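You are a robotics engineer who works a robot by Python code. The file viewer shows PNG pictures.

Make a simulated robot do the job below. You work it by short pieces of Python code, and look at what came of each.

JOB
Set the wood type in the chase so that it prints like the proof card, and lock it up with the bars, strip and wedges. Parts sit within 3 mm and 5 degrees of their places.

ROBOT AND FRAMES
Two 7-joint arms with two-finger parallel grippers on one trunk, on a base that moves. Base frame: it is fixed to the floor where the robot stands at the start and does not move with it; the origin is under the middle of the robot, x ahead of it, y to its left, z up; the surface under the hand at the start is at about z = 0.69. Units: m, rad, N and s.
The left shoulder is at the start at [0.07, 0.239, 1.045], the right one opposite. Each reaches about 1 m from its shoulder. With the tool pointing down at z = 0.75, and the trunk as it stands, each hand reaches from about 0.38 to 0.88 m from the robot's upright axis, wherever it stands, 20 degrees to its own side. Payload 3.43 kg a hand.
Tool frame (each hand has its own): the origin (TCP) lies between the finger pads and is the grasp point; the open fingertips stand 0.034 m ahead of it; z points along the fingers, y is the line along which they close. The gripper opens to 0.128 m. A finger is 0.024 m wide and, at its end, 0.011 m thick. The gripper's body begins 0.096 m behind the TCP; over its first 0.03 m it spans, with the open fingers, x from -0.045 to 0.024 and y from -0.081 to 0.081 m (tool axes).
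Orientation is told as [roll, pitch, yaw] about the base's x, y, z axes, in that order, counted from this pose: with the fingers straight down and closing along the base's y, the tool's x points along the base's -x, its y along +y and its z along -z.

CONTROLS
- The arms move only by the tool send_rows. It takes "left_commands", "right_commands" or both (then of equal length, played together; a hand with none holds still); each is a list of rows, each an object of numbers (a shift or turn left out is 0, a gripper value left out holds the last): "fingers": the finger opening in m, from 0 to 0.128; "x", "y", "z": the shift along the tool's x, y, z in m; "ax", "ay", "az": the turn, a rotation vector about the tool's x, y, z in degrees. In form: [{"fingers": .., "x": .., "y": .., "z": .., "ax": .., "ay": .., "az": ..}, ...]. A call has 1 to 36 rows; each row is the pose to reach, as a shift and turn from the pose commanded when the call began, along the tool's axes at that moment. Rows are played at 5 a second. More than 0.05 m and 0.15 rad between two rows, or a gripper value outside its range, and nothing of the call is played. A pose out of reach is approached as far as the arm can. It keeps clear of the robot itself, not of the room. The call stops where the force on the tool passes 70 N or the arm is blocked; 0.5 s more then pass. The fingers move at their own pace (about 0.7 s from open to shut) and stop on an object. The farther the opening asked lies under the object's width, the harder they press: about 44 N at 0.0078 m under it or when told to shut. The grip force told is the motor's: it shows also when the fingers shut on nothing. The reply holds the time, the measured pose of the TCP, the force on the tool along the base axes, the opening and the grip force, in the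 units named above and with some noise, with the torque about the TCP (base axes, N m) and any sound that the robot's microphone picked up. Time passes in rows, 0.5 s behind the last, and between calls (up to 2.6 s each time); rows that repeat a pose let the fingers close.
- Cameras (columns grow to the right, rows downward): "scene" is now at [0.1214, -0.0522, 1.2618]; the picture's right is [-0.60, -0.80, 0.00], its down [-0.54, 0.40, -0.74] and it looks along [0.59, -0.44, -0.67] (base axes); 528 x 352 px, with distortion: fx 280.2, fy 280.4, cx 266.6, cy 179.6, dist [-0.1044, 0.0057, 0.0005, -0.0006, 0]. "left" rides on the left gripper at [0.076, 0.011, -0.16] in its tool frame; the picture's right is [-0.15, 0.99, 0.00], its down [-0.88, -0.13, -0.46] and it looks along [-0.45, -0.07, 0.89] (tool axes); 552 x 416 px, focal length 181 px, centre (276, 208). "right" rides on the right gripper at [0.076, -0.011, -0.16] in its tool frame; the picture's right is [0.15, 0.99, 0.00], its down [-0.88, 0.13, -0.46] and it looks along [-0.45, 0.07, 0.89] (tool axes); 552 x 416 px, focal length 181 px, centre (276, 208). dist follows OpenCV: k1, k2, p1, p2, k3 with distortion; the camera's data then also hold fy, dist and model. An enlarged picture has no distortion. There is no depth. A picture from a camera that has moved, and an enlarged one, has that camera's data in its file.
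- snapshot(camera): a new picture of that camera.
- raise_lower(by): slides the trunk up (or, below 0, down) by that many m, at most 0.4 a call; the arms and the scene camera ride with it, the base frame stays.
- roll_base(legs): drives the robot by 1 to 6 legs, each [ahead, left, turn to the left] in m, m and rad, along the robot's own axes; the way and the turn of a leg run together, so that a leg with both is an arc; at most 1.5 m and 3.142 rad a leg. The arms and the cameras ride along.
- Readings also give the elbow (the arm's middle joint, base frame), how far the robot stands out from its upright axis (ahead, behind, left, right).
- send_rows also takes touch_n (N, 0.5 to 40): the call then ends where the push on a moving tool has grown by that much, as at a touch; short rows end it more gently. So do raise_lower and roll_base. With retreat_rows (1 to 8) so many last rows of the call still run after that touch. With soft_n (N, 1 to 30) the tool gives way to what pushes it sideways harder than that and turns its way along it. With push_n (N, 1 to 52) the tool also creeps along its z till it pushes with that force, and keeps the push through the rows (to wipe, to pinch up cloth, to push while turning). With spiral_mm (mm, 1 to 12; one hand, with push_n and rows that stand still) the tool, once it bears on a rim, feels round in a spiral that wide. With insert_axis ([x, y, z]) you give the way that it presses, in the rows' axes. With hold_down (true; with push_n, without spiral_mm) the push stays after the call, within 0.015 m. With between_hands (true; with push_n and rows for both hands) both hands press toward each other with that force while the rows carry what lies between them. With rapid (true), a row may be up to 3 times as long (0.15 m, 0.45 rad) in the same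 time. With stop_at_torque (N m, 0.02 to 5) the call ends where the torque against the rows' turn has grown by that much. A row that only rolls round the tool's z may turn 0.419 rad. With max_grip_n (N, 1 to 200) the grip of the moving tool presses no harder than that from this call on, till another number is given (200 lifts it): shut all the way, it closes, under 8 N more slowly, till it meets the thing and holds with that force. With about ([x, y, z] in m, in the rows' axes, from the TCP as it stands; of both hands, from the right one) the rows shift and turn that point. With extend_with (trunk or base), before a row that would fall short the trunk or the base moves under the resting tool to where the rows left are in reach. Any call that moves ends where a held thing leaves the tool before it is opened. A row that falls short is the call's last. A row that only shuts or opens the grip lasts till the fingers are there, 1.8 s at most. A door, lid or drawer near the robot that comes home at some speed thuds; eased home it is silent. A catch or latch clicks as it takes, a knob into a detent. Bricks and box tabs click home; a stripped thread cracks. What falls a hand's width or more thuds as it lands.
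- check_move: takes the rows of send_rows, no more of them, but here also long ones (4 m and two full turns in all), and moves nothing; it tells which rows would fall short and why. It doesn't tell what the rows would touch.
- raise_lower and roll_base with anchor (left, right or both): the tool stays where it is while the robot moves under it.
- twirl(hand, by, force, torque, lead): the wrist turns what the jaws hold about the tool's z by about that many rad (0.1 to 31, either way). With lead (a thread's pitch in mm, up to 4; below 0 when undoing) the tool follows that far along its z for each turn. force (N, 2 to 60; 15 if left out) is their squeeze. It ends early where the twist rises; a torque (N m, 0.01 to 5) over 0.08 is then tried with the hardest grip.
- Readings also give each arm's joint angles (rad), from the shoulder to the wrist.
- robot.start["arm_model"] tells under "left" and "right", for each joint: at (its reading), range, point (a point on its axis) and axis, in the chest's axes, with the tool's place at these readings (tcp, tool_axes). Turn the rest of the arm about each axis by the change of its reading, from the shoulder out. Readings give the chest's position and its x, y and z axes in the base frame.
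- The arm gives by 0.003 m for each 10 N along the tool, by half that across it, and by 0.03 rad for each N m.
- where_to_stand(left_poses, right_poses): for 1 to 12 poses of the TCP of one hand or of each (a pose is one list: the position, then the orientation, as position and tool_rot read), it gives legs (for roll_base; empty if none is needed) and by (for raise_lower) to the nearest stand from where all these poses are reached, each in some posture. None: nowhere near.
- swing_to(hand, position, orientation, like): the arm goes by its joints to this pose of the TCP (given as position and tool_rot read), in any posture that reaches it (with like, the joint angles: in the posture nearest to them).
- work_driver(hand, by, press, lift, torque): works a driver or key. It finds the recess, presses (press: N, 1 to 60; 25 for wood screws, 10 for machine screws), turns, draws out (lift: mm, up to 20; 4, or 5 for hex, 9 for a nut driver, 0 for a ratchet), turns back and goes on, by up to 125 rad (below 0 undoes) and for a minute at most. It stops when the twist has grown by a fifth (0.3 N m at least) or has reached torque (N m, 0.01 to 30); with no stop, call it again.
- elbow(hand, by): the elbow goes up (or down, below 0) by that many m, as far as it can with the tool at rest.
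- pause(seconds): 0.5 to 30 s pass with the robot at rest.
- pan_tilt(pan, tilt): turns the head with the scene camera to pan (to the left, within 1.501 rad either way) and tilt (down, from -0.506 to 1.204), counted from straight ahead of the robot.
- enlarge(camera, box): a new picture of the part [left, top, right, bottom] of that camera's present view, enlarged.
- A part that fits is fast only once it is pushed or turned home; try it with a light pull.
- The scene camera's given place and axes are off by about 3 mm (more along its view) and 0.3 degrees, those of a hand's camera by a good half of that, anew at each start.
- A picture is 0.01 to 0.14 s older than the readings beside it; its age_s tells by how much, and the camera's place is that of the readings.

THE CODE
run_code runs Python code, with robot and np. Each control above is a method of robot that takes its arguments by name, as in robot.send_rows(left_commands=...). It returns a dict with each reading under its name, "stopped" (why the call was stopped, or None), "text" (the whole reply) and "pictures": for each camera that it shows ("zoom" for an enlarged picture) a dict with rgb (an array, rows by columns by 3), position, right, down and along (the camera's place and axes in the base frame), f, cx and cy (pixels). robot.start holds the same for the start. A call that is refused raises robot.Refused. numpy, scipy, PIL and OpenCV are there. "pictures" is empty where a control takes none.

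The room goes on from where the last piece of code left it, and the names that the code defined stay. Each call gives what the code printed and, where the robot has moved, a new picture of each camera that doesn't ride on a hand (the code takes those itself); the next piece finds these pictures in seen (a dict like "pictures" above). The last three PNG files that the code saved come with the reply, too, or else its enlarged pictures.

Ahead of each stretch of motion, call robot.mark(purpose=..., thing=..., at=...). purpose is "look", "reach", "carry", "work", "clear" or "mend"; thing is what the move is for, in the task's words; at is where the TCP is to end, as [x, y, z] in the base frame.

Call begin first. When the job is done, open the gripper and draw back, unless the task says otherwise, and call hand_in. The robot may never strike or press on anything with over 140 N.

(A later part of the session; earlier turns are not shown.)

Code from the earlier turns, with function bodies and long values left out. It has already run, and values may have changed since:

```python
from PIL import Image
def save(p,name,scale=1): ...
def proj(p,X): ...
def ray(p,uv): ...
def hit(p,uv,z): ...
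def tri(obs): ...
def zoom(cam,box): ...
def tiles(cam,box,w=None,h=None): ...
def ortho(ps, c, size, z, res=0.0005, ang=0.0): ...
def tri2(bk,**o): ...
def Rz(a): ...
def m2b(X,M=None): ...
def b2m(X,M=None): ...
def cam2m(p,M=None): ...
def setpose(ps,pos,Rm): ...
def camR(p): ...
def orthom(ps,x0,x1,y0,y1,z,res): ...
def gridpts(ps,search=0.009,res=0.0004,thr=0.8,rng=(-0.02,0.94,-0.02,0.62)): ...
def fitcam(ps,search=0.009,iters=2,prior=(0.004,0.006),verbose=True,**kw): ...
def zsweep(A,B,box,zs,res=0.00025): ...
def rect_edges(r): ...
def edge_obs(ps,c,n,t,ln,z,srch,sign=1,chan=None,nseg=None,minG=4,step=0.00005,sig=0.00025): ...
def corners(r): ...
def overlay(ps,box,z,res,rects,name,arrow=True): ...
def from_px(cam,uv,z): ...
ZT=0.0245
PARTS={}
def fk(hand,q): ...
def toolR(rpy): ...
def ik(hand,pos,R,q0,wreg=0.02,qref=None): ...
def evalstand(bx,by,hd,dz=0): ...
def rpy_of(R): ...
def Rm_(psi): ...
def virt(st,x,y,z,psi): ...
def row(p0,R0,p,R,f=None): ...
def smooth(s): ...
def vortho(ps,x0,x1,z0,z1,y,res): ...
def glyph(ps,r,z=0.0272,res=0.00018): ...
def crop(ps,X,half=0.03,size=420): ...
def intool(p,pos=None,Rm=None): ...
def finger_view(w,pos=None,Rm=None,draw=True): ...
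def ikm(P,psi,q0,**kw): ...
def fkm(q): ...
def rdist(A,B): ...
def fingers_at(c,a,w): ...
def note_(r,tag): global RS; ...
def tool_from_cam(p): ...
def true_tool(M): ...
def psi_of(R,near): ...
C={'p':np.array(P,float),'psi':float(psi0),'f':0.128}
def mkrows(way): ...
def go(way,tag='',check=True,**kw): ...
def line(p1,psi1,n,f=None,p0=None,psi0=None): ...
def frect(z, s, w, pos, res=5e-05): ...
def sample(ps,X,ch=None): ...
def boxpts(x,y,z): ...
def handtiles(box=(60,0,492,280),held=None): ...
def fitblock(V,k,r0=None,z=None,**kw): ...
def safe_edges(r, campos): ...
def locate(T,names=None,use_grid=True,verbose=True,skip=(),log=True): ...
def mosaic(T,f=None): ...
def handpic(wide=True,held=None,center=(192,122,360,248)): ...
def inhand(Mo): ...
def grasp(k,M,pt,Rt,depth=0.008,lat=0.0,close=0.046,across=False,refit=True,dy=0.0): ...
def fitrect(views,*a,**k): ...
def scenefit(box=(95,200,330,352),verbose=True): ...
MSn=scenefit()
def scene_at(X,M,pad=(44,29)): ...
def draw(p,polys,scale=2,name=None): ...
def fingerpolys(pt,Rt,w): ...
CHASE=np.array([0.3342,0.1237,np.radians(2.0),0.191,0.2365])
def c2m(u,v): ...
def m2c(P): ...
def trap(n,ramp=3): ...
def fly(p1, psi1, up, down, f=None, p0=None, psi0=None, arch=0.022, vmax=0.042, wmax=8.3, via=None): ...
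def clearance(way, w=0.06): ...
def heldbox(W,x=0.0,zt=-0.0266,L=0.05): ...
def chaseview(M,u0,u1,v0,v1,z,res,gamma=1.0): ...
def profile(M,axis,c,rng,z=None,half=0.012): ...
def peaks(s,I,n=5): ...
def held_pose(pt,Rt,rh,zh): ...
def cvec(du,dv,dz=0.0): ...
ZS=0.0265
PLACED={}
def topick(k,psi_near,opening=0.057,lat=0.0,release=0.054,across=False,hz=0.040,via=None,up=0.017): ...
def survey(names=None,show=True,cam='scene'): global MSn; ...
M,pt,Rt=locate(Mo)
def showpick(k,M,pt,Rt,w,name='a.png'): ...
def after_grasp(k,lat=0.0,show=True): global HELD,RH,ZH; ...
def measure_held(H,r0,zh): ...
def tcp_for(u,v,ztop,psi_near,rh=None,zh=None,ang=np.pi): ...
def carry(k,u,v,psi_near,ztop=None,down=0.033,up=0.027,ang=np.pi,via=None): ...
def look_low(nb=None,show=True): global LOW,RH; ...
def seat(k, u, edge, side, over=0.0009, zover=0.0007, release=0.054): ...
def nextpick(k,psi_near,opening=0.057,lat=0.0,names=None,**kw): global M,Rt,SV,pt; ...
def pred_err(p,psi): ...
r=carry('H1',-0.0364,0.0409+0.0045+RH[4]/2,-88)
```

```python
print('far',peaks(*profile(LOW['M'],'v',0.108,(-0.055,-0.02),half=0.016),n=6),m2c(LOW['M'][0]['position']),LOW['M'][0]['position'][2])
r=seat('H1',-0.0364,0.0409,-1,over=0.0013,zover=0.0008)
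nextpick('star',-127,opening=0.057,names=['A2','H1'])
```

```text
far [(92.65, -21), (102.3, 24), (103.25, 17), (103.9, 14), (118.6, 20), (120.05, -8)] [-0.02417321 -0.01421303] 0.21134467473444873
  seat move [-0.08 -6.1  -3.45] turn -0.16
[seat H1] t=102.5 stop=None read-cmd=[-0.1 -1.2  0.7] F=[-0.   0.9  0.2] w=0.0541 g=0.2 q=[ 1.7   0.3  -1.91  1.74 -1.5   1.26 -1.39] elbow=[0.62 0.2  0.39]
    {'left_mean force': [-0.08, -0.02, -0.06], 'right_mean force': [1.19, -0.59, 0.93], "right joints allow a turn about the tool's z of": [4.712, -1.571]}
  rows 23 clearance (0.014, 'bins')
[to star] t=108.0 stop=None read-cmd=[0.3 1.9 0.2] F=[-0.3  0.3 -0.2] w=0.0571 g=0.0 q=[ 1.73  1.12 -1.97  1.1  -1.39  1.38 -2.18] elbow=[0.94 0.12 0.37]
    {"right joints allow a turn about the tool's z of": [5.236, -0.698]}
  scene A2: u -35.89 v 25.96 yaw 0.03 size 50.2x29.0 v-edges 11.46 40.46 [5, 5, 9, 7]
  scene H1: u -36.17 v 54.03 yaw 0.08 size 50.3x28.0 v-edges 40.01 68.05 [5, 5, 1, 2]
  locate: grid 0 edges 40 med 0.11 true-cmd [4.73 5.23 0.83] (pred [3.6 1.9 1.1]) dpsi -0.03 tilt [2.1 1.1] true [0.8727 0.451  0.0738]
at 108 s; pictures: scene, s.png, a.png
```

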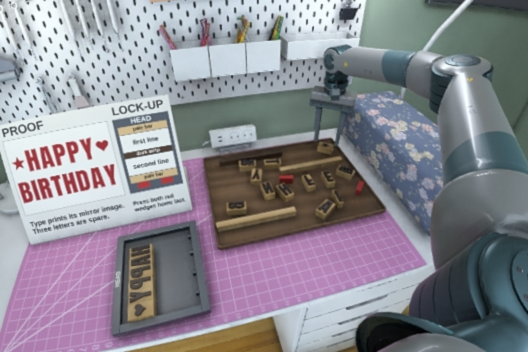

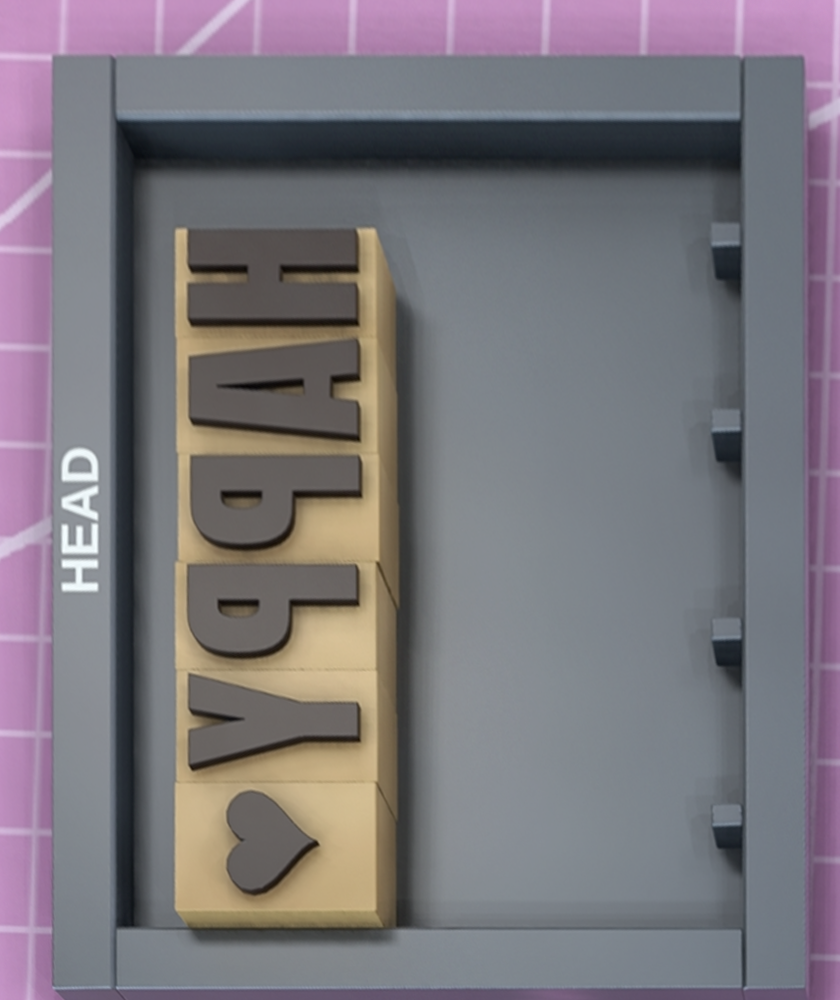

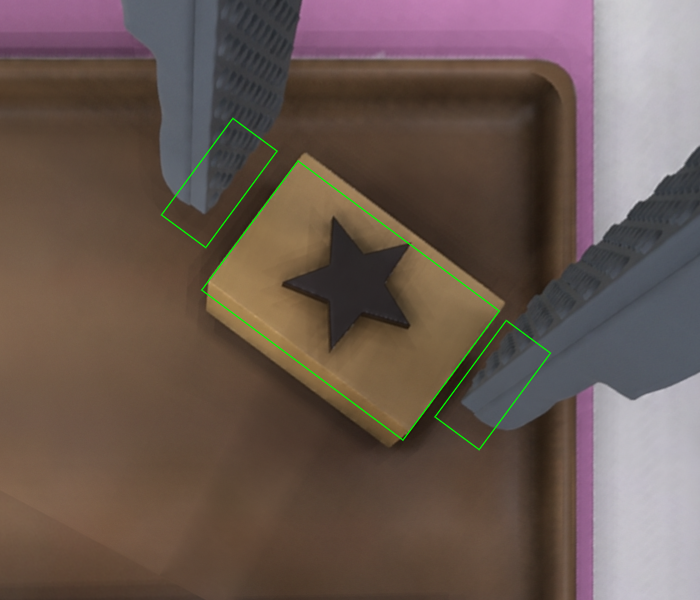

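```python
r_,info=fitrect(M,PARTS['star']+[0.001,0.0014,0,0,0],ZT,srchs=(0.0015,0.0008)); print(np.round((r_-PARTS['star'])*[1000,1000,57.3,1000,1000],2),info)
PARTS['star'][:3]=r_[:3]
r=grasp('star',M,pt,Rt,depth=0.007)
Mg,ptg,Rtg=after_grasp('star')
```

```text
[ 1.19  1.6  -0.19  0.21  0.42] ([6, 6, 10, 8], 30)
  refit star [0.09 0.13] -0.0 ([6, 6, 10, 0], 30)
  move [  0.17  -1.57 -22.25] turn -0.44
[grasp star] t=110.1 stop=None read-cmd=[ 0.7 -0.4  0.4] F=[0.1 0.6 0.7] w=0.0493 g=17.2 q=[ 1.69  1.12 -1.97  1.1  -1.39  1.33 -2.17] elbow=[0.94 0.12 0.36]
    {'left_mean force': [0.07, -0.05, 0.24], 'right_mean force': [0.13, 0.01, -0.12], "right joints allow a turn about the tool's z of": [5.236, -0.698]}
  locate: grid 0 edges 37 med 0.10 true-cmd [4.38 3.31 1.14] (pred [4.  3.1 1. ]) dpsi 0.33 tilt [ 2.5 -2.8] true [0.8726 0.4475 0.0518]
  in hand: both edges x -1.54 yaw 90.18 W 32.69 [0, 0, 10, 4] | far edge x -1.79 yaw 90.18 [0, 0, 10, 0]
  depth 6.7  expected in hand [-1.61 -0.96] 89.64
at 110 s; pictures: scene, h.png
```

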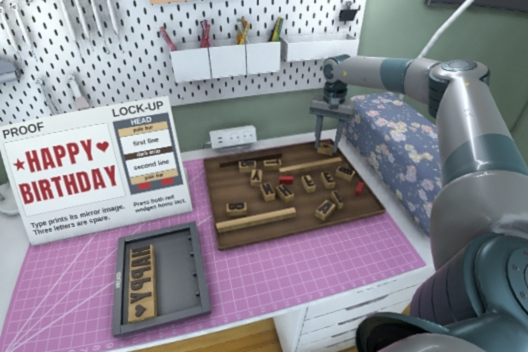

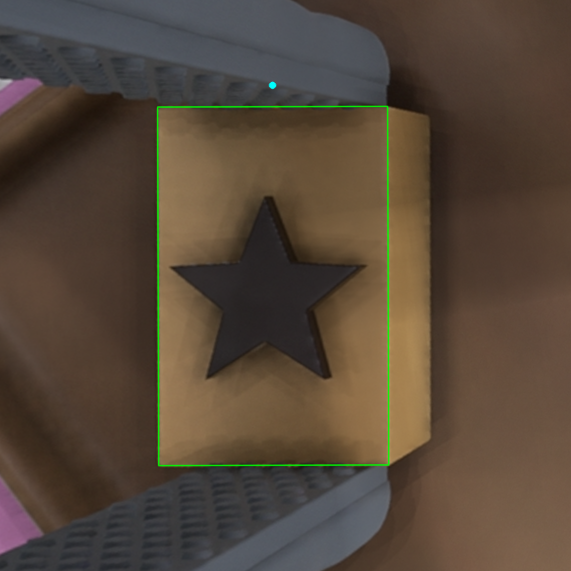

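```python
r=carry('star',-0.0364,0.0680+0.004+RH[4]/2,-268,ztop=0.0430,down=0.020)
look_low('H1')
print('far',peaks(*profile(LOW['M'],'v',0.108,(0.01,0.05),half=0.016),n=6),m2c(LOW['M'][0]['position']),LOW['M'][0]['position'][2])
```

```text
rows 29 clearance (0.016, 'bins')
[carry star] t=116.8 stop=None read-cmd=[1.4 0.7 1.7] F=[-0.5  0.  -0.4] w=0.0493 g=17.0 q=[ 1.8   0.28 -2.02  1.65 -1.37  1.18  1.61] elbow=[0.61 0.2  0.43]
    {"right joints allow a turn about the tool's z of": [1.571, -4.538]}
  locate: grid 55 edges 0 med 0.09 true-cmd [2.44 0.97 0.95] (pred [2.1 0.5 1.1]) dpsi 0.05 tilt [-2.5 -0.4] true [0.295  0.2127 0.0702]
  in hand: both edges x -1.88 yaw 90.18 W 31.99 [0, 0, 10, 6] | far edge x -1.78 yaw 90.18 [0, 0, 10, 0]
  held: u -36.15 v 88.52 top 42.85 yaw 0.11  v-edges 72.42 104.62
  neighbour H1: u -36.58 v 54.43 yaw -0.06 size 50.2x27.3 v-edges 40.78 68.08 [3, 5, 1, 1]
far [(101.6, -7), (102.35, -15), (103.0, 35), (117.65, -26), (120.7, -14), (121.45, 8)] [-0.04739071  0.16537303] 0.2267662926857762
at 117 s; pictures: scene, a.png
```

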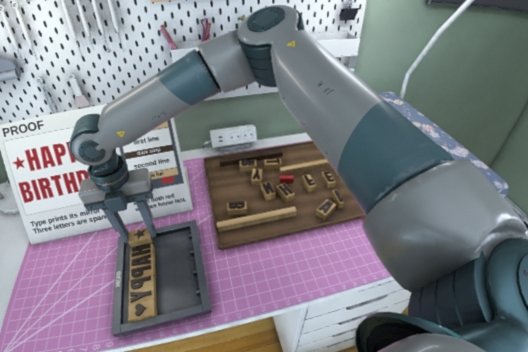

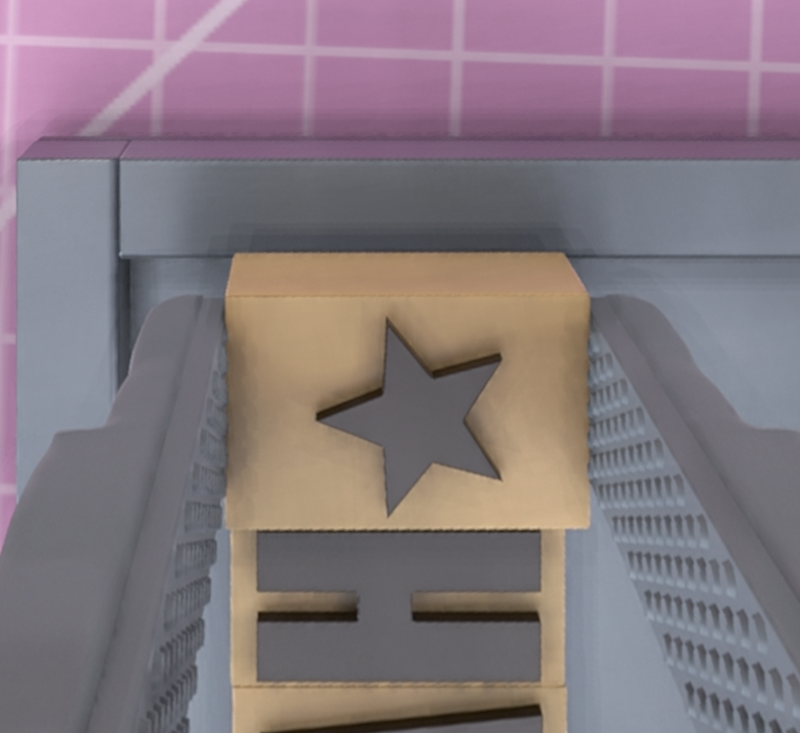

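```python
ZC=0.0196; VN,VF,UH,UF=-0.1027,0.1023,-0.0800,0.0792
def insert(k,u,edge,side,over=0.0002,zover=0.0006,touch=12):
    uv,zz,da=LOW['uv'],LOW['z'],LOW['da']
    vt=edge-side*RH[4]/2; d=cvec(u-uv[0],vt-uv[1]+side*over,ZS-zz-zover); print('  insert move',np.round(d*1000,2),'turn',round(-da,2))
    p0=C['p'].copy(); ps0=C['psi']
    way=[(p0+d*[a,a,b],ps0-da*a,None) for a,b in((0.55,0.0),(1,0.03),(1,0.12),(1,0.33),(1,0.58),(1,0.82),(1,0.96),(1,1),(1,1))]
    r=go(way,'insert '+k,check=False,touch_n=touch)
    PLACED[k]=np.array([*c2m(u,vt),CHASE[2]+np.pi,RH[3],RH[4]]); PARTS.pop(k,None); return r
r=insert('star',-0.0364,0.0680,-1)
look_low('H1')
```

```text
insert move [ -0.08  -4.63 -16.95] turn -0.11
[insert star] t=118.7 stop=None read-cmd=[-0.1 -0.   1.2] F=[-0.2 -0.4  1.4] w=0.0493 g=16.9 q=[ 1.78  0.28 -2.03  1.66 -1.39  1.16  1.63] elbow=[0.61 0.2  0.42]
    {"right joints allow a turn about the tool's z of": [1.396, -4.538]}
  locate: grid 56 edges 0 med 0.09 true-cmd [2.27 2.26 1.23] (pred [2.2 0.6 1.1]) dpsi 0.15 tilt [-1.1 -1.2] true [0.2947 0.2094 0.0535]
  in hand: both edges x -1.74 yaw 90.27 W 32.29 [0, 0, 10, 9] | far edge x -1.78 yaw 90.16 [0, 0, 10, 0]
  held: u -36.49 v 85.18 top 26.18 yaw 0.07  v-edges 69.08 101.28
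  neighbour H1: u -36.51 v 54.12 yaw 0.06 size 50.3x26.9 v-edges 40.67 67.58 [3, 5, 1, 10]
at 119 s; pictures: scene, a.png
```

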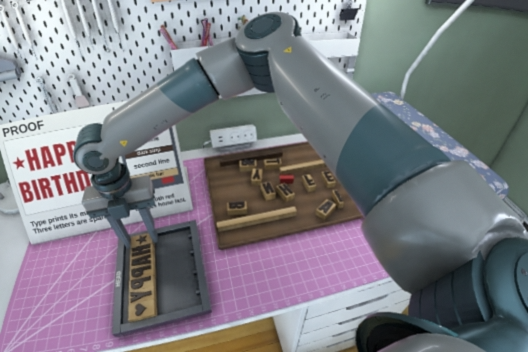

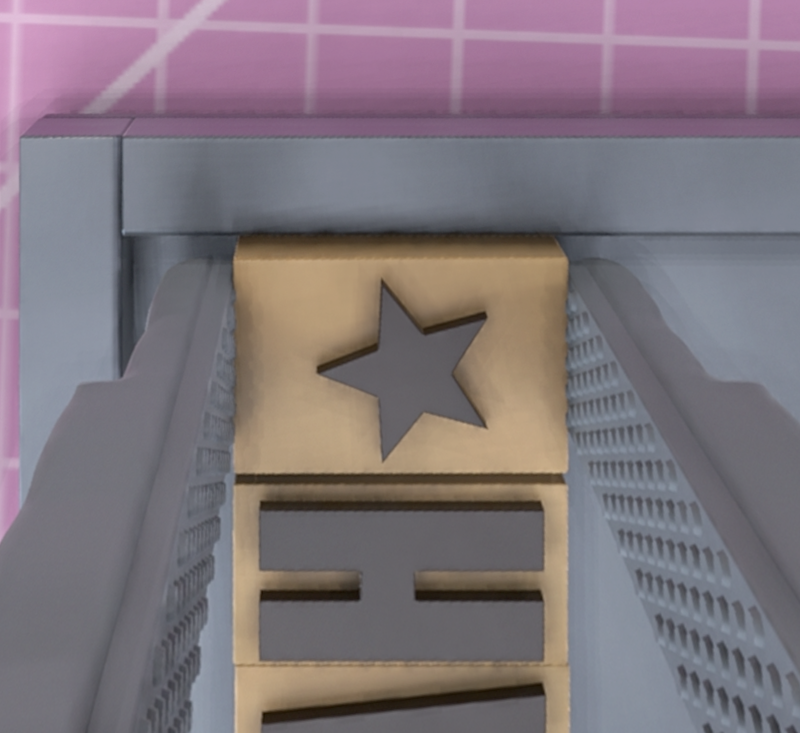

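```python
U2=0.0290
PLACED['star'][:2]=c2m(*LOW['uv'])
HELD=['star']
r=topick('B',-278,opening=0.057,release=0.054)
SV=survey()
Mo=handpic(); M,pt,Rt=locate(Mo); showpick('B',M,pt,Rt,0.057)
```

```text
rows 15 clearance (0.062, 'card')
[to B] t=123.0 stop=None read-cmd=[ 0.3 -0.1 -0.3] F=[-0.2 -0.3 -0.8] w=0.0569 g=0.1 q=[ 1.92  0.81 -2.16  1.94 -1.46  1.18  1.56] elbow=[0.84 0.17 0.44]
    {"right joints allow a turn about the tool's z of": [1.396, -4.538]}
  scene heart: u -36.31 v -86.72 yaw 0.07 size 50.2x32.0 v-edges -102.71 -70.73 [6, 6, 10, 10]
  scene Y2: u -35.94 v -56.29 yaw 0.01 size 50.3x27.2 v-edges -69.92 -42.67 [5, 5, 8, 9]
  scene P1: u -36.23 v -27.93 yaw 0.08 size 50.2x27.8 v-edges -41.84 -14.01 [5, 5, 7, 2]
  scene P2: u -35.48 v -1.33 yaw -0.01 size 50.2x28.9 v-edges -15.79 13.13 [5, 5, 9, 1]
  scene A2: u -35.93 v 25.99 yaw 0.09 size 50.2x29.0 v-edges 11.49 40.49 [5, 5, 9, 6]
  scene H1: u -36.22 v 54.16 yaw 0.05 size 50.1x27.9 v-edges 40.20 68.13 [5, 5, 1, 10]
  scene star: u -36.30 v 85.72 yaw 0.03 size 50.1x32.2 v-edges 69.63 101.81 [6, 6, 10, 10]
  locate: grid 17 edges 58 med 0.19 true-cmd [4.   1.55 0.99] (pred [3.3 1.3 0.9]) dpsi -0.02 tilt [-1.2 -4.3] true [0.5352 0.2601 0.0741]
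at 123 s; pictures: scene, s.png, a.png
```

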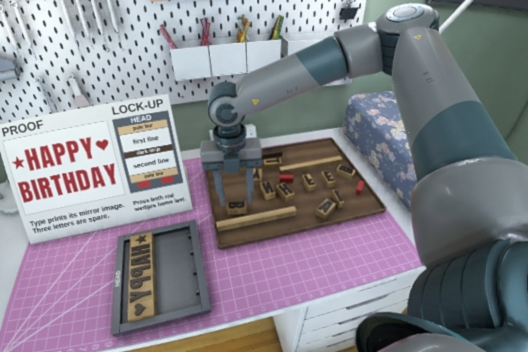

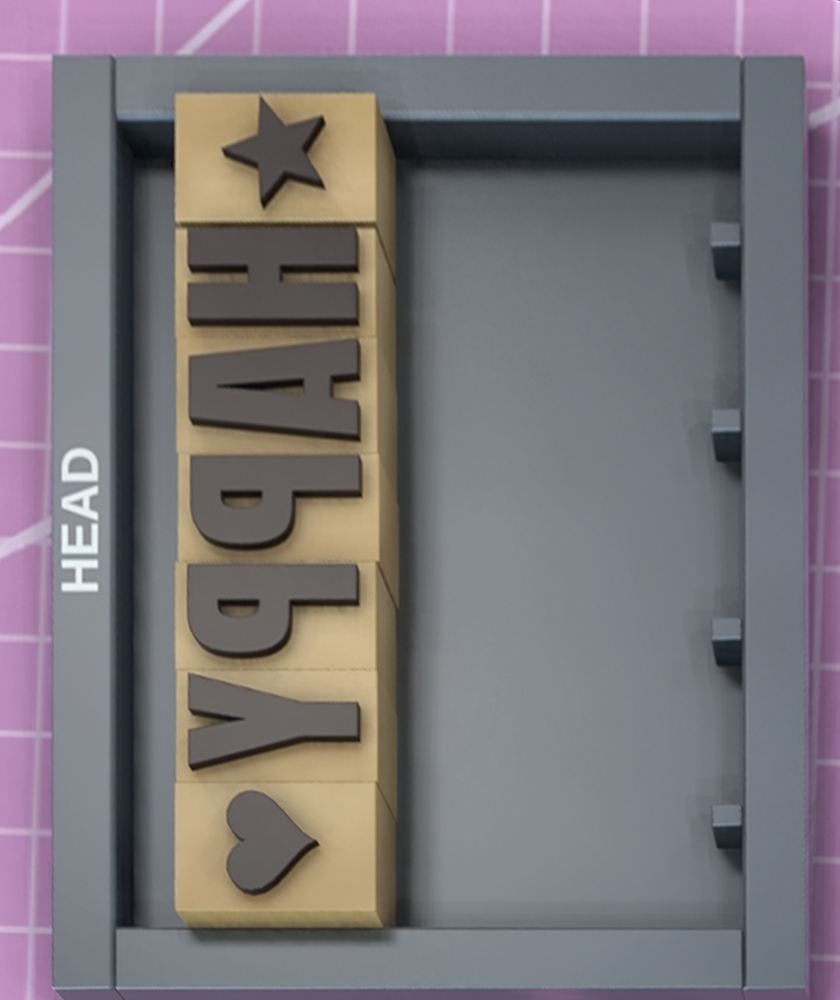

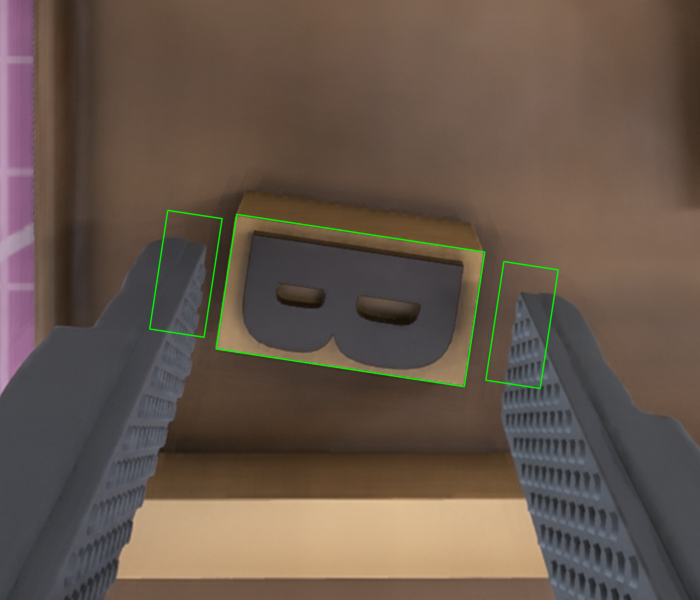

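```python
r=grasp('B',M,pt,Rt,depth=0.0075,lat=-0.0012)
Mg,ptg,Rtg=after_grasp('B')
assert 0.048<r['right_grip_width']<0.0505
r=carry('B',U2+0.0015,VF-0.004-RH[4]/2,-268)
look_low('star')
```

```text
refit B [-0.13 -0.03] 0.24 ([5, 5, 10, 10], 30)
  move [ -1.    -1.43 -23.11] turn 0.24
[grasp B] t=125.4 stop=None read-cmd=[-0.4  0.8  0.9] F=[ 0.1  1.2 -0.4] w=0.0489 g=17.1 q=[ 1.88  0.8  -2.17  1.93 -1.49  1.15  1.56] elbow=[0.83 0.18 0.43]
    {'left_mean force': [0.27, 0.04, -0.01], 'right_mean force': [0.02, -0.14, -0.09], "right joints allow a turn about the tool's z of": [1.396, -4.538]}
  locate: grid 10 edges 42 med 0.11 true-cmd [2.71 1.73 0.7 ] (pred [3.4 1.4 0.9]) dpsi 0.15 tilt [-0.  -5.8] true [0.5329 0.2588 0.0507]
  in hand: both edges x 1.29 yaw 90.25 W 27.16 [0, 0, 9, 8] | far edge x 1.30 yaw 90.10 [0, 0, 9, 0]
  depth 7.8  expected in hand [ 1.41 -1.41] 89.59
  rows 17 clearance (0.066, 'card')
[carry B] t=129.1 stop=None read-cmd=[-1.4 -0.4 -0.4] F=[ 0.1 -0.3 -0.7] w=0.0489 g=17.4 q=[ 1.81  0.42 -2.07  1.82 -1.44  1.14  1.66] elbow=[0.67 0.2  0.43]
    {"right joints allow a turn about the tool's z of": [1.571, -4.538]}
  locate: grid 45 edges 7 med 0.10 true-cmd [1.07 0.83 0.48] (pred [2.4 1.  1.1]) dpsi -0.23 tilt [-1.1 -4.9] true [0.3604 0.208  0.0543]
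  in hand: both edges x 1.47 yaw 89.95 W 27.59 [0, 0, 8, 8] | far edge x 1.28 yaw 90.13 [0, 0, 9, 0]
  held: u 29.14 v 84.46 top 28.12 yaw -0.20  v-edges 70.86 98.06
  neighbour star: u -36.58 v 85.71 yaw 0.23 size 50.2x32.2 v-edges 69.59 101.82 [6, 1, 6, 10]
at 129 s; pictures: scene, h.png, a.png
```

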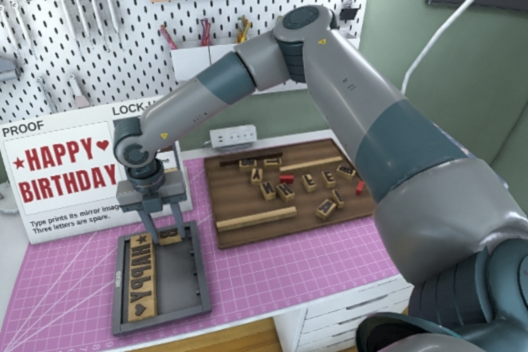

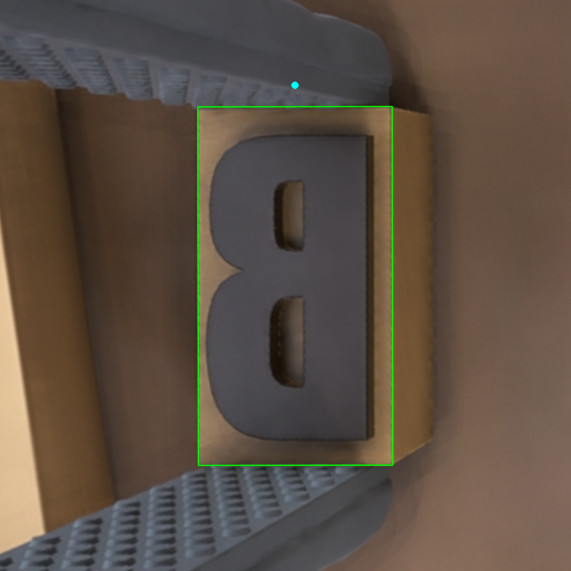

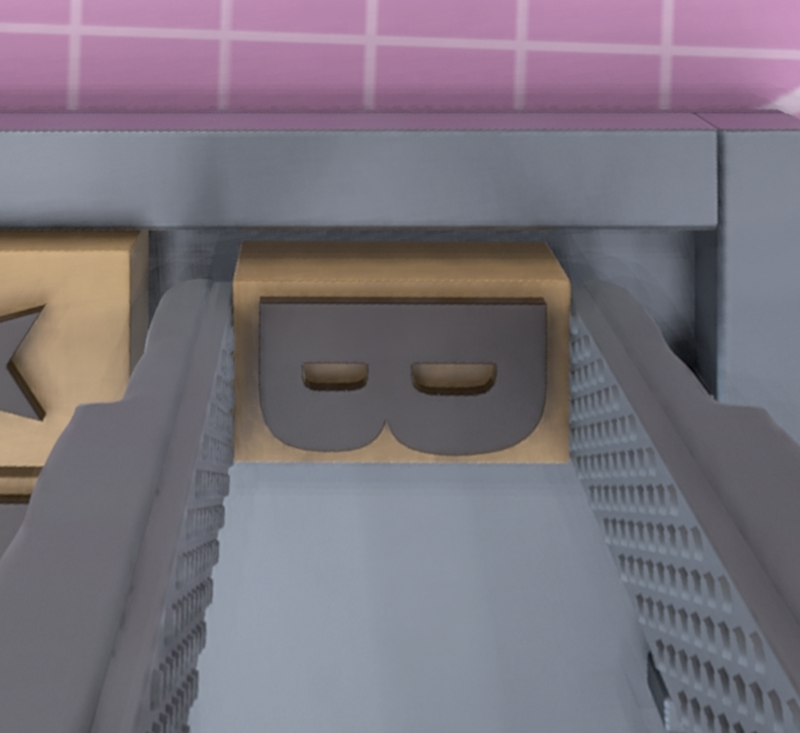

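```python
r=seat('B',U2,VF,+1,over=0.0012,zover=0.0008,release=0.0535)
PARTS['I'][2]-=np.pi
nextpick('I',-183,opening=0.057,lat=-0.0073,names=['star','B'])
```

```text
seat move [-0.33  5.43 -2.42] turn 0.2
[seat B] t=130.7 stop=None read-cmd=[-0.6 -0.3  1. ] F=[-0.2 -0.2  0.1] w=0.053 g=0.1 q=[ 1.81  0.42 -2.07  1.8  -1.44  1.14  1.63] elbow=[0.67 0.21 0.43]
    {'left_mean force': [0.14, -0.17, 0.16], 'right_mean force': [-0.98, 0.19, 0.62], "right joints allow a turn about the tool's z of": [1.396, -4.538]}
  rows 19 clearance (0.062, 'card')
[to I] t=134.8 stop=None read-cmd=[ 0.5  0.  -1. ] F=[-0.1 -0.5 -0.4] w=0.0571 g=0.1 q=[ 1.99  1.52 -2.11  2.07 -1.62  1.44 -0.6 ] elbow=[ 1.05 -0.01  0.35]
    {"right joints allow a turn about the tool's z of": [3.491, -2.269]}
  scene star: u -35.42 v 86.14 yaw 0.15 size 50.7x32.2 v-edges 70.05 102.23 [0, 3, 10, 9]
  scene B: u 29.96 v 88.63 yaw -0.05 size 50.3x27.2 v-edges 75.01 102.25 [5, 5, 9, 2]
  locate: grid 45 edges 101 med 0.13 true-cmd [3.96 2.   0.6 ] (pred [4.7 1.9 0.4]) dpsi 0.05 tilt [-1.1  2.4] true [0.8126 0.2216 0.0742]
at 135 s; pictures: scene, s.png, a.png
```

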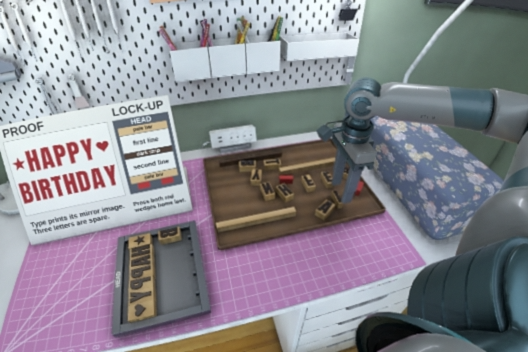

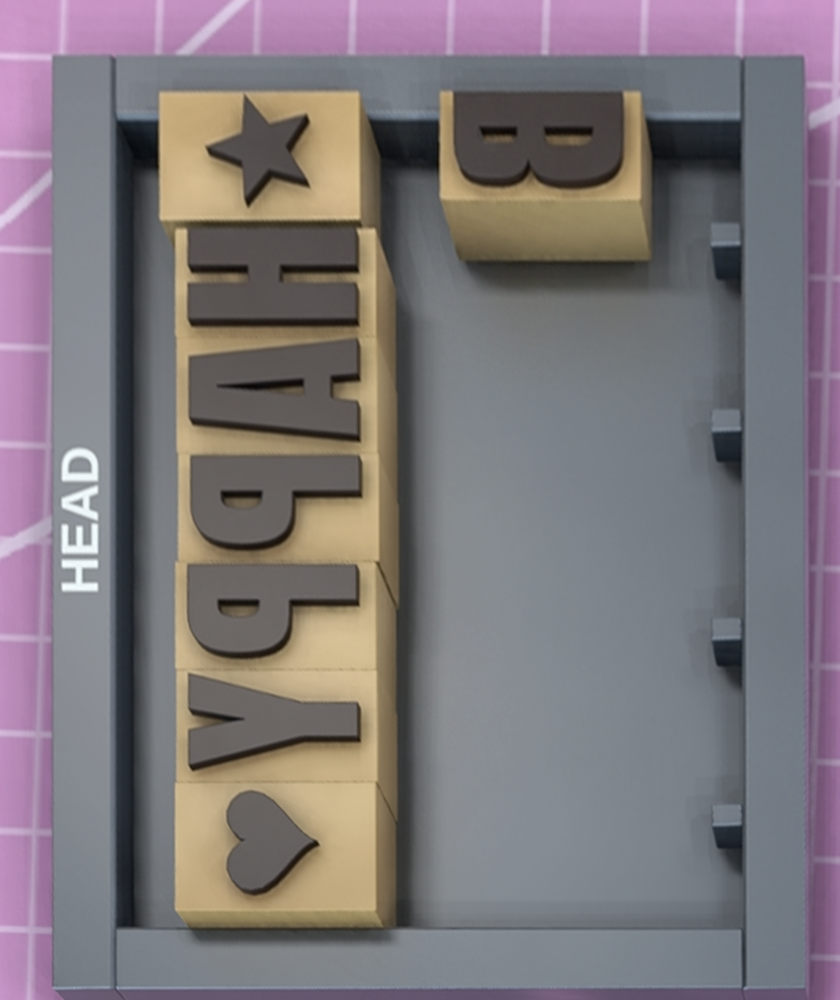

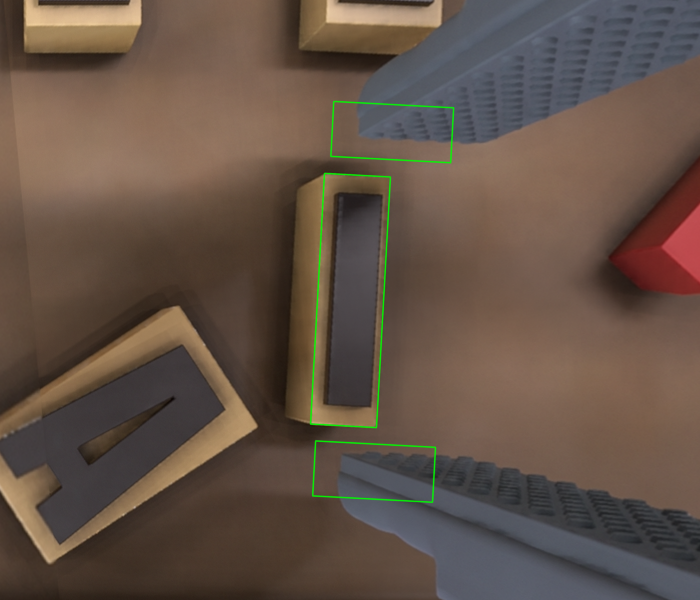

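```python
r_,info=fitrect(MSn,PLACED['star']+np.r_[cvec(-0.004,0.0008)[:2],0,0,0],ZS); PLACED['star']=r_; print(m2c(r_[:2])*1000,info)
PLACED['B'][:2]=c2m(0.0298,VF-0.0136)
r=grasp('I',M,pt,Rt,depth=0.008,lat=-0.0071)
Mg,ptg,Rtg=after_grasp('I')
assert 0.047<r['right_grip_width']<0.0505
```

```text
[-40.25833903  86.13336055] ([6, 6, 10, 10], 32)
  refit I [-0.17 -0.02] 0.4 ([3, 3, 10, 7], 24)
  move [  0.39  -0.09 -23.69] turn 0.28
[grasp I] t=136.7 stop=None read-cmd=[ 0.1 -0.6  0.5] F=[-0.9 -0.1  0.2] w=0.0491 g=17.6 q=[ 1.94  1.52 -2.13  2.06 -1.65  1.38 -0.61] elbow=[ 1.05 -0.01  0.35]
    {'left_mean force': [0.26, -0.05, 0.16], 'right_mean force': [0.05, -0.11, 0.08], "right joints allow a turn about the tool's z of": [3.491, -2.269]}
  locate: grid 44 edges 80 med 0.12 true-cmd [ 4.99  1.44 -0.07] (pred [4.6 1.9 0.4]) dpsi 0.23 tilt [-0.8  0.3] true [0.814  0.221  0.0498]
  in hand: both edges x 8.61 yaw 90.19 W 13.35 [0, 0, 8, 5] | far edge x 8.52 yaw 90.01 [0, 0, 8, 0]
  depth 8.7  expected in hand [ 7.97 -0.55] 89.43
at 137 s; pictures: scene, h.png
```

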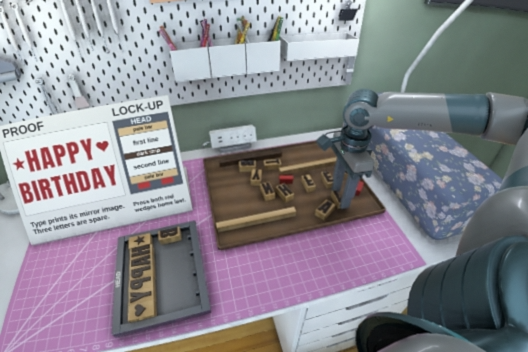

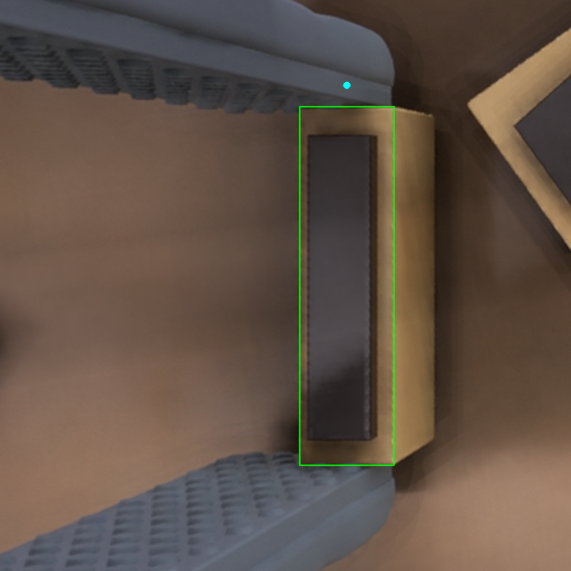

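```python
U2=0.0297
r=carry('I',U2+0.0015,0.0750-0.0042-RH[4]/2,-268,ztop=ZS+0.0028)
look_low(['B','H1'])
```

```text
rows 23 clearance (0.093, 'card')
[carry I] t=141.5 stop=None read-cmd=[-0.8 -0.1  0.3] F=[ 1.2  0.4 -0.7] w=0.0491 g=17.0 q=[ 1.78  0.44 -2.01  1.9  -1.49  1.18  1.74] elbow=[0.67 0.21 0.42]
    {"right joints allow a turn about the tool's z of": [1.222, -4.712]}
  locate: grid 57 edges 7 med 0.15 true-cmd [1.69 1.36 1.21] (pred [2.2 0.9 1. ]) dpsi 0.04 tilt [ 2.1 -6.9] true [0.3629 0.1809 0.0548]
  in hand: both edges x 8.62 yaw 90.17 W 13.27 [0, 0, 4, 8] | far edge x 8.57 yaw 89.92 [0, 0, 4, 0]
  held: u 30.72 v 64.54 top 29.45 yaw -0.02  v-edges 57.94 71.14
  neighbour B: u 29.80 v 89.00 yaw 0.04 size 50.3x27.4 v-edges 75.30 102.69 [5, 5, 10, 1]
  neighbour H1: u -36.54 v 54.48 yaw 0.07 size 50.1x27.0 v-edges 41.00 67.96 [5, 1, 6, 10]
at 141 s; pictures: scene, a.png
```

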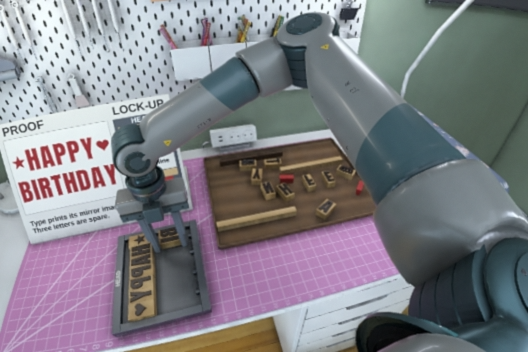

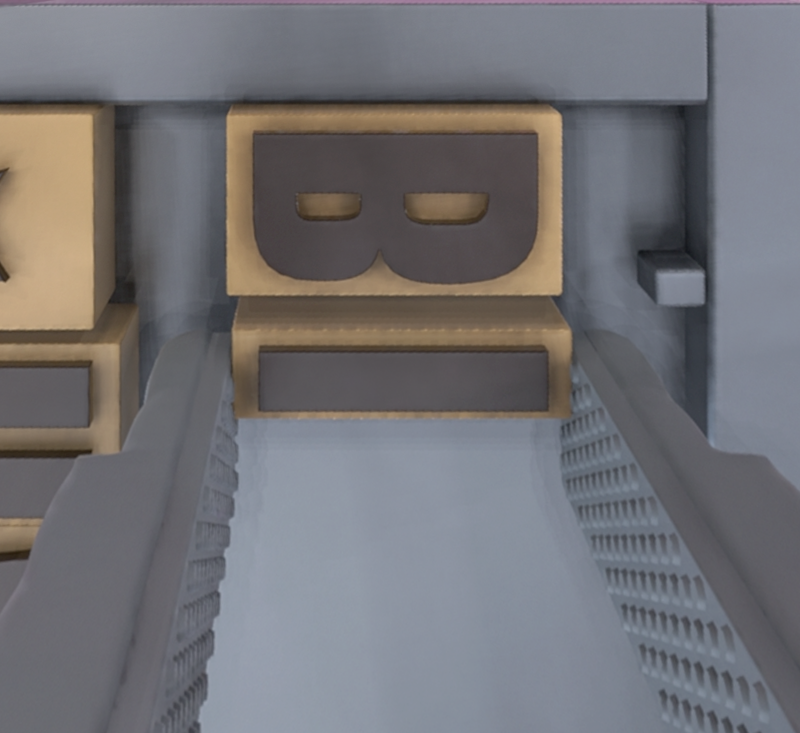

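```python
def nextpick(k,psi_near,opening=0.0555,lat=0.0,names=None,release=0.0555,**kw):
    global M,pt,Rt,SV
    r=topick(k,psi_near,opening,lat,release=release,**kw)
    SV=survey(names)
    Mo=handpic(); M,pt,Rt=locate(Mo); showpick(k,M,pt,Rt,opening)
r=seat('I',U2,0.0753,+1,over=0.0010,zover=0.0006,release=None)
nextpick('R',-102,lat=0.001,names=['H1','A2','B','I'])
```

```text
seat move [-1.2   5.12 -3.55] turn 0.02
[seat I] t=142.5 stop=None read-cmd=[-0.1 -0.5  0.1] F=[ 0.5 -3.3  2.4] w=0.0491 g=17.4 q=[ 1.77  0.44 -2.01  1.88 -1.49  1.18  1.72] elbow=[0.67 0.21 0.41]
    {"right joints allow a turn about the tool's z of": [1.222, -4.712]}
  rows 29 clearance (0.034, 'card')
[to R] t=149.0 stop=None read-cmd=[-1.   0.5 -1.9] F=[-0.3 -0.6 -0.3] w=0.055 g=0.1 q=[ 1.69  0.82 -1.88  1.35 -1.44  1.37 -2.06] elbow=[0.83 0.18 0.37]
    {"right joints allow a turn about the tool's z of": [5.236, -0.873]}
  scene H1: u -35.46 v 54.90 yaw -0.27 size 50.6x26.9 v-edges 41.45 68.35 [0, 4, 6, 9]
  scene A2: u -35.93 v 26.05 yaw 0.14 size 50.2x29.0 v-edges 11.53 40.57 [5, 5, 9, 8]
  scene B: u 29.97 v 88.85 yaw -0.05 size 50.3x26.9 v-edges 75.41 102.30 [5, 5, 10, 2]
  scene I: u 29.91 v 68.74 yaw -0.05 size 50.2x13.2 v-edges 62.15 75.33 [3, 3, 3, 0]
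  locate: grid 14 edges 71 med 0.11 true-cmd [ 2.52  2.25 -0.46] (pred [3.3 1.4 0.9]) dpsi 0.06 tilt [0.7 0.1] true [0.599  0.4243 0.0727]
at 149 s; pictures: scene, s.png, a.png
```

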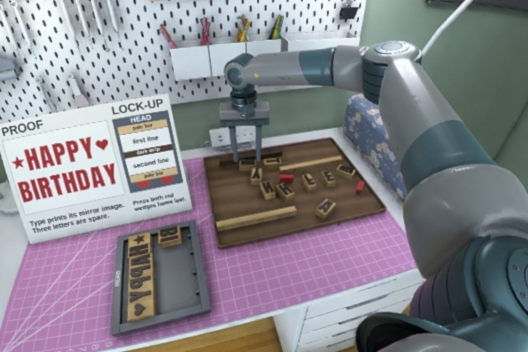

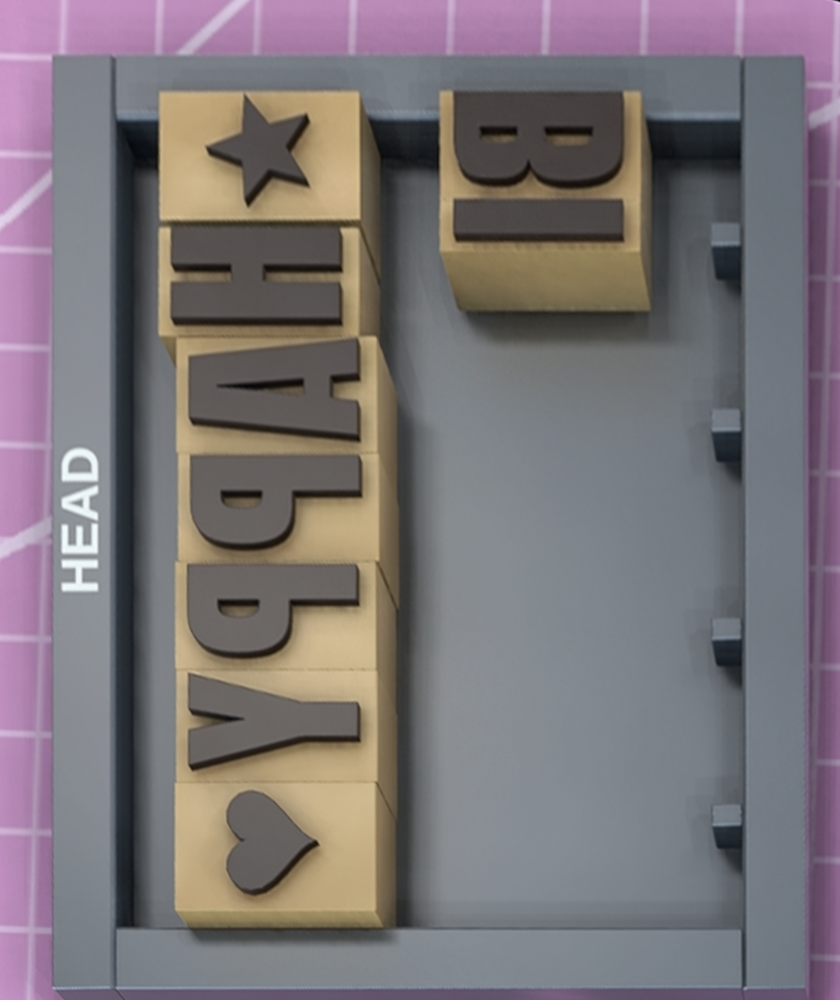

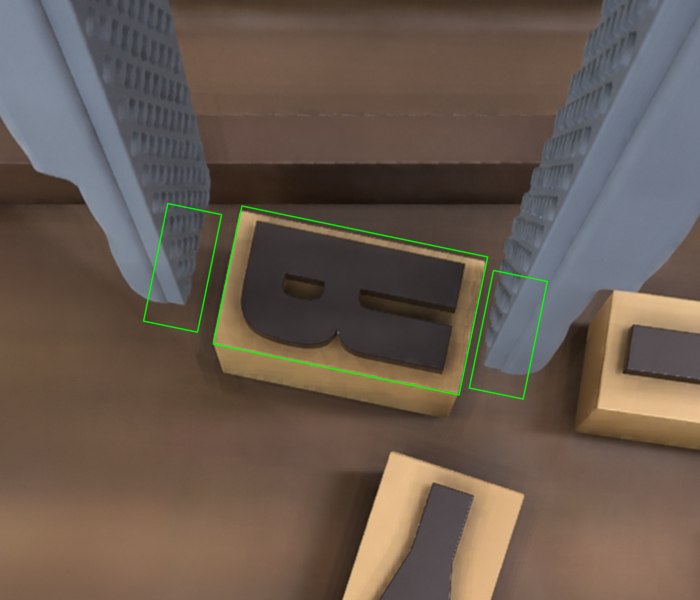

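```python
r_,info=fitrect(MSn,PLACED['H1']+np.r_[cvec(-0.004,0.0004)[:2],0,0,0],ZS); PLACED['H1']=r_; print('H1',m2c(r_[:2])*1000,info)
r_,info=fitrect(M,PARTS['R']-[0,0.0003,0,0,0.0008],ZT,srchs=(0.001,0.0007)); print('R',np.round(r_[3:]*1000,2),info); PARTS['R'][:3]=r_[:3]; PARTS['R'][4]=0.0273
r=grasp('R',M,pt,Rt,depth=0.0065,lat=0.001)
Mg,ptg,Rtg=after_grasp('R')
assert 0.048<r['right_grip_width']<0.0505
r=carry('R',U2+0.0015,0.0621-0.0042-RH[4]/2,-88,ztop=ZS+0.0026)
look_low(['I','A2'])
```

```text
H1 [-40.38951042  54.90776162] ([5, 5, 6, 10], 27)
R [50.28 27.4 ] ([5, 5, 10, 10], 30)
  refit R [0.   0.03] 0.03 ([5, 5, 10, 10], 30)
  move [  0.54  -1.29 -20.68] turn -0.05
[grasp R] t=150.9 stop=None read-cmd=[ 0.3  0.8 -1.2] F=[-0.3 -0.   0.2] w=0.0493 g=17.2 q=[ 1.67  0.82 -1.91  1.35 -1.45  1.33 -2.06] elbow=[0.83 0.18 0.37]
    {'left_mean force': [0.08, 0.34, -0.13], 'right_mean force': [0.09, -0.1, -0.19], "right joints allow a turn about the tool's z of": [5.061, -0.873]}
  locate: grid 11 edges 58 med 0.08 true-cmd [ 3.44  1.74 -0.29] (pred [3.2 1.5 0.7]) dpsi 0.08 tilt [ 1.1 -1. ] true [0.6004 0.4225 0.0522]
  in hand: both edges x -1.12 yaw 270.18 W 27.49 [0, 0, 9, 10] | far edge x -1.20 yaw 270.12 [0, 0, 0, 10]
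  depth 6.3  expected in hand [-1.32 -1.04] 269.94
  rows 21 clearance (0.039, 'bins')
[carry R] t=155.2 stop=None read-cmd=[-0.7  0.3  0.8] F=[-0.2  0.2  0.9] w=0.0493 g=17.4 q=[ 1.7   0.47 -1.89  1.94 -1.56  1.28 -1.36] elbow=[0.69 0.21 0.39]
    {"right joints allow a turn about the tool's z of": [4.363, -1.571]}
  locate: grid 65 edges 16 med 0.11 true-cmd [3.12 0.93 0.86] (pred [2.2 0.9 1. ]) dpsi 0.10 tilt [-1.1 -2. ] true [0.3648 0.1678 0.0566]
  in hand: both edges x -1.14 yaw 270.23 W 27.44 [0, 0, 9, 10] | far edge x -1.22 yaw 270.17 [0, 0, 0, 10]
  held: u 32.13 v 44.17 top 28.94 yaw 0.17  v-edges 30.52 57.82
  neighbour I: u 29.90 v 68.86 yaw 0.00 size 50.3x13.1 v-edges 62.30 75.42 [2, 3, 10, 0]
  neighbour A2: u -36.12 v 26.27 yaw 0.07 size 50.2x28.7 v-edges 11.91 40.63 [5, 4, 10, 7]
at 155 s; pictures: scene, h.png, a.png
```

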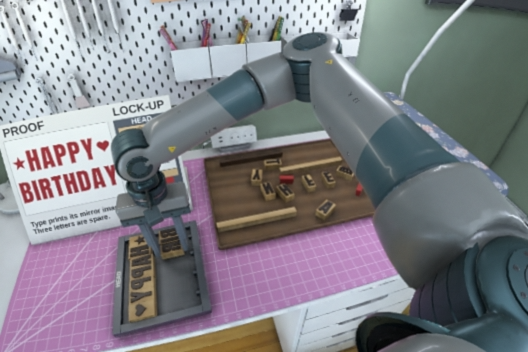

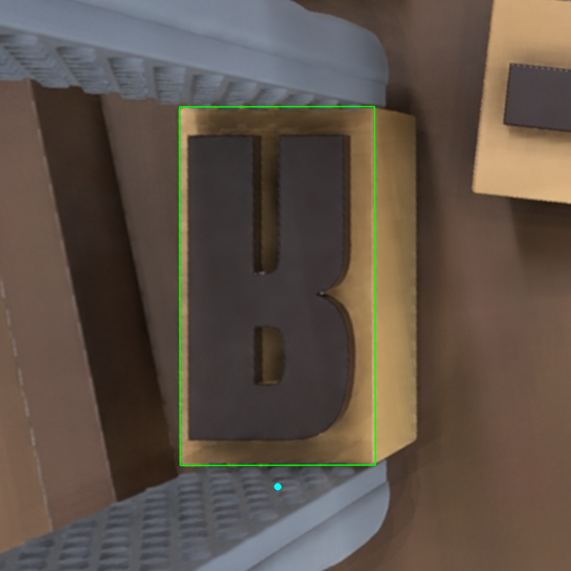

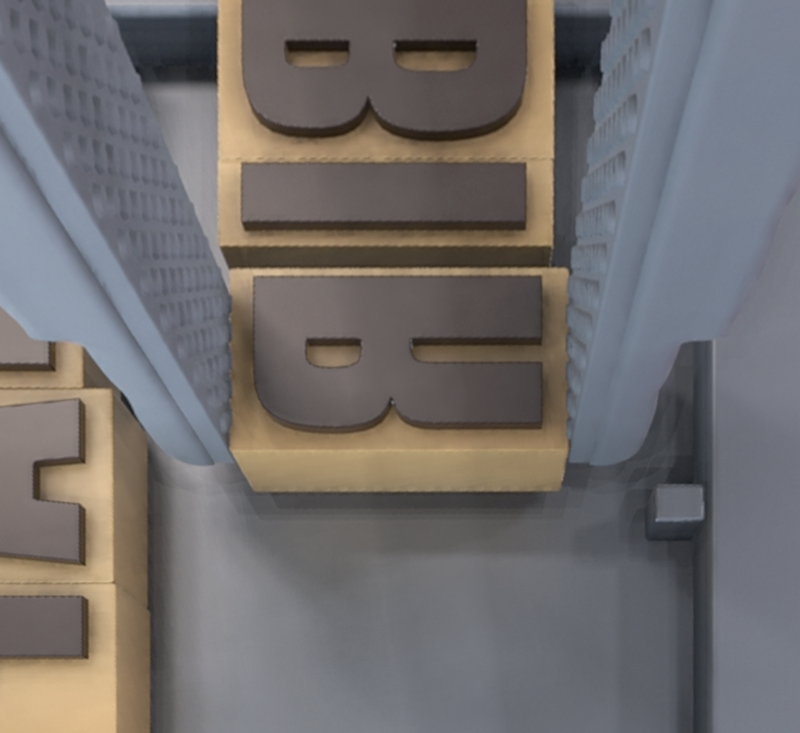

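```python
r=seat('R',U2+0.0002,0.0623,+1,over=0.0010,zover=0.0006,release=None)
robot.mark(purpose='clear',thing='letter R',at=m2b(C['p']).tolist())
r=go([(C['p'].copy(),C['psi'],0.052)],'open R')
Mo=handpic(); Mg,ptg,Rtg=locate(Mo,names=('bar1',),log=False)
def showplaced(M,names):
    for n in names:
        r_,info=fitrect(M,PLACED[n],ZS,srchs=(0.0025,0.001,0.0007)); q=m2c(r_[:2])*1000
        print(f"  {n}: u {q[0]:.2f} v {q[1]:.2f} yaw {(np.degrees(r_[2]-CHASE[2])+45)%90-45:.2f} size {r_[3]*1000:.1f}x{r_[4]*1000:.1f}",info[0])
showplaced(Mg,['R','A2','P2'])
Image.fromarray(chaseview(Mg,-0.085,0.085,-0.02,0.11,ZS,0.00015,0.8)).save('a.png')
```

```text
seat move [-2.42  5.4  -3.04] turn -0.17
[seat R] t=156.3 stop=None read-cmd=[ 0.  -1.3  1.5] F=[ 0.9 -0.4  1.4] w=0.0493 g=17.1 q=[ 1.69  0.46 -1.89  1.91 -1.56  1.28 -1.37] elbow=[0.68 0.21 0.38]
    {"right joints allow a turn about the tool's z of": [4.363, -1.571]}
[open R] t=157.2 stop=None read-cmd=[0.3 0.5 0.1] F=[ 0.4 -0.4 -0.1] w=0.0521 g=0.0 q=[ 1.69  0.46 -1.89  1.91 -1.56  1.28 -1.36] elbow=[0.68 0.21 0.38]
    {'left_mean force': [-0.24, -0.01, -0.18], 'right_mean force': [-0.58, -0.16, 0.44], "right joints allow a turn about the tool's z of": [4.363, -1.571]}
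  locate: grid 63 edges 16 med 0.11 true-cmd [2.27 0.24 0.8 ] (pred [2.2 0.9 1. ]) dpsi -0.27 tilt [ 1.8 -3. ] true [0.3616 0.1725 0.0535]
  R: u 29.90 v 49.72 yaw 0.14 size 50.2x29.7 [0, 0, 10, 9]
  A2: u -35.61 v 24.87 yaw 0.22 size 51.0x29.9 [1, 3, 9, 0]
  P2: u -35.98 v -3.09 yaw 0.19 size 50.3x29.3 [5, 5, 10, 10]
at 157 s; pictures: scene, a.png
```

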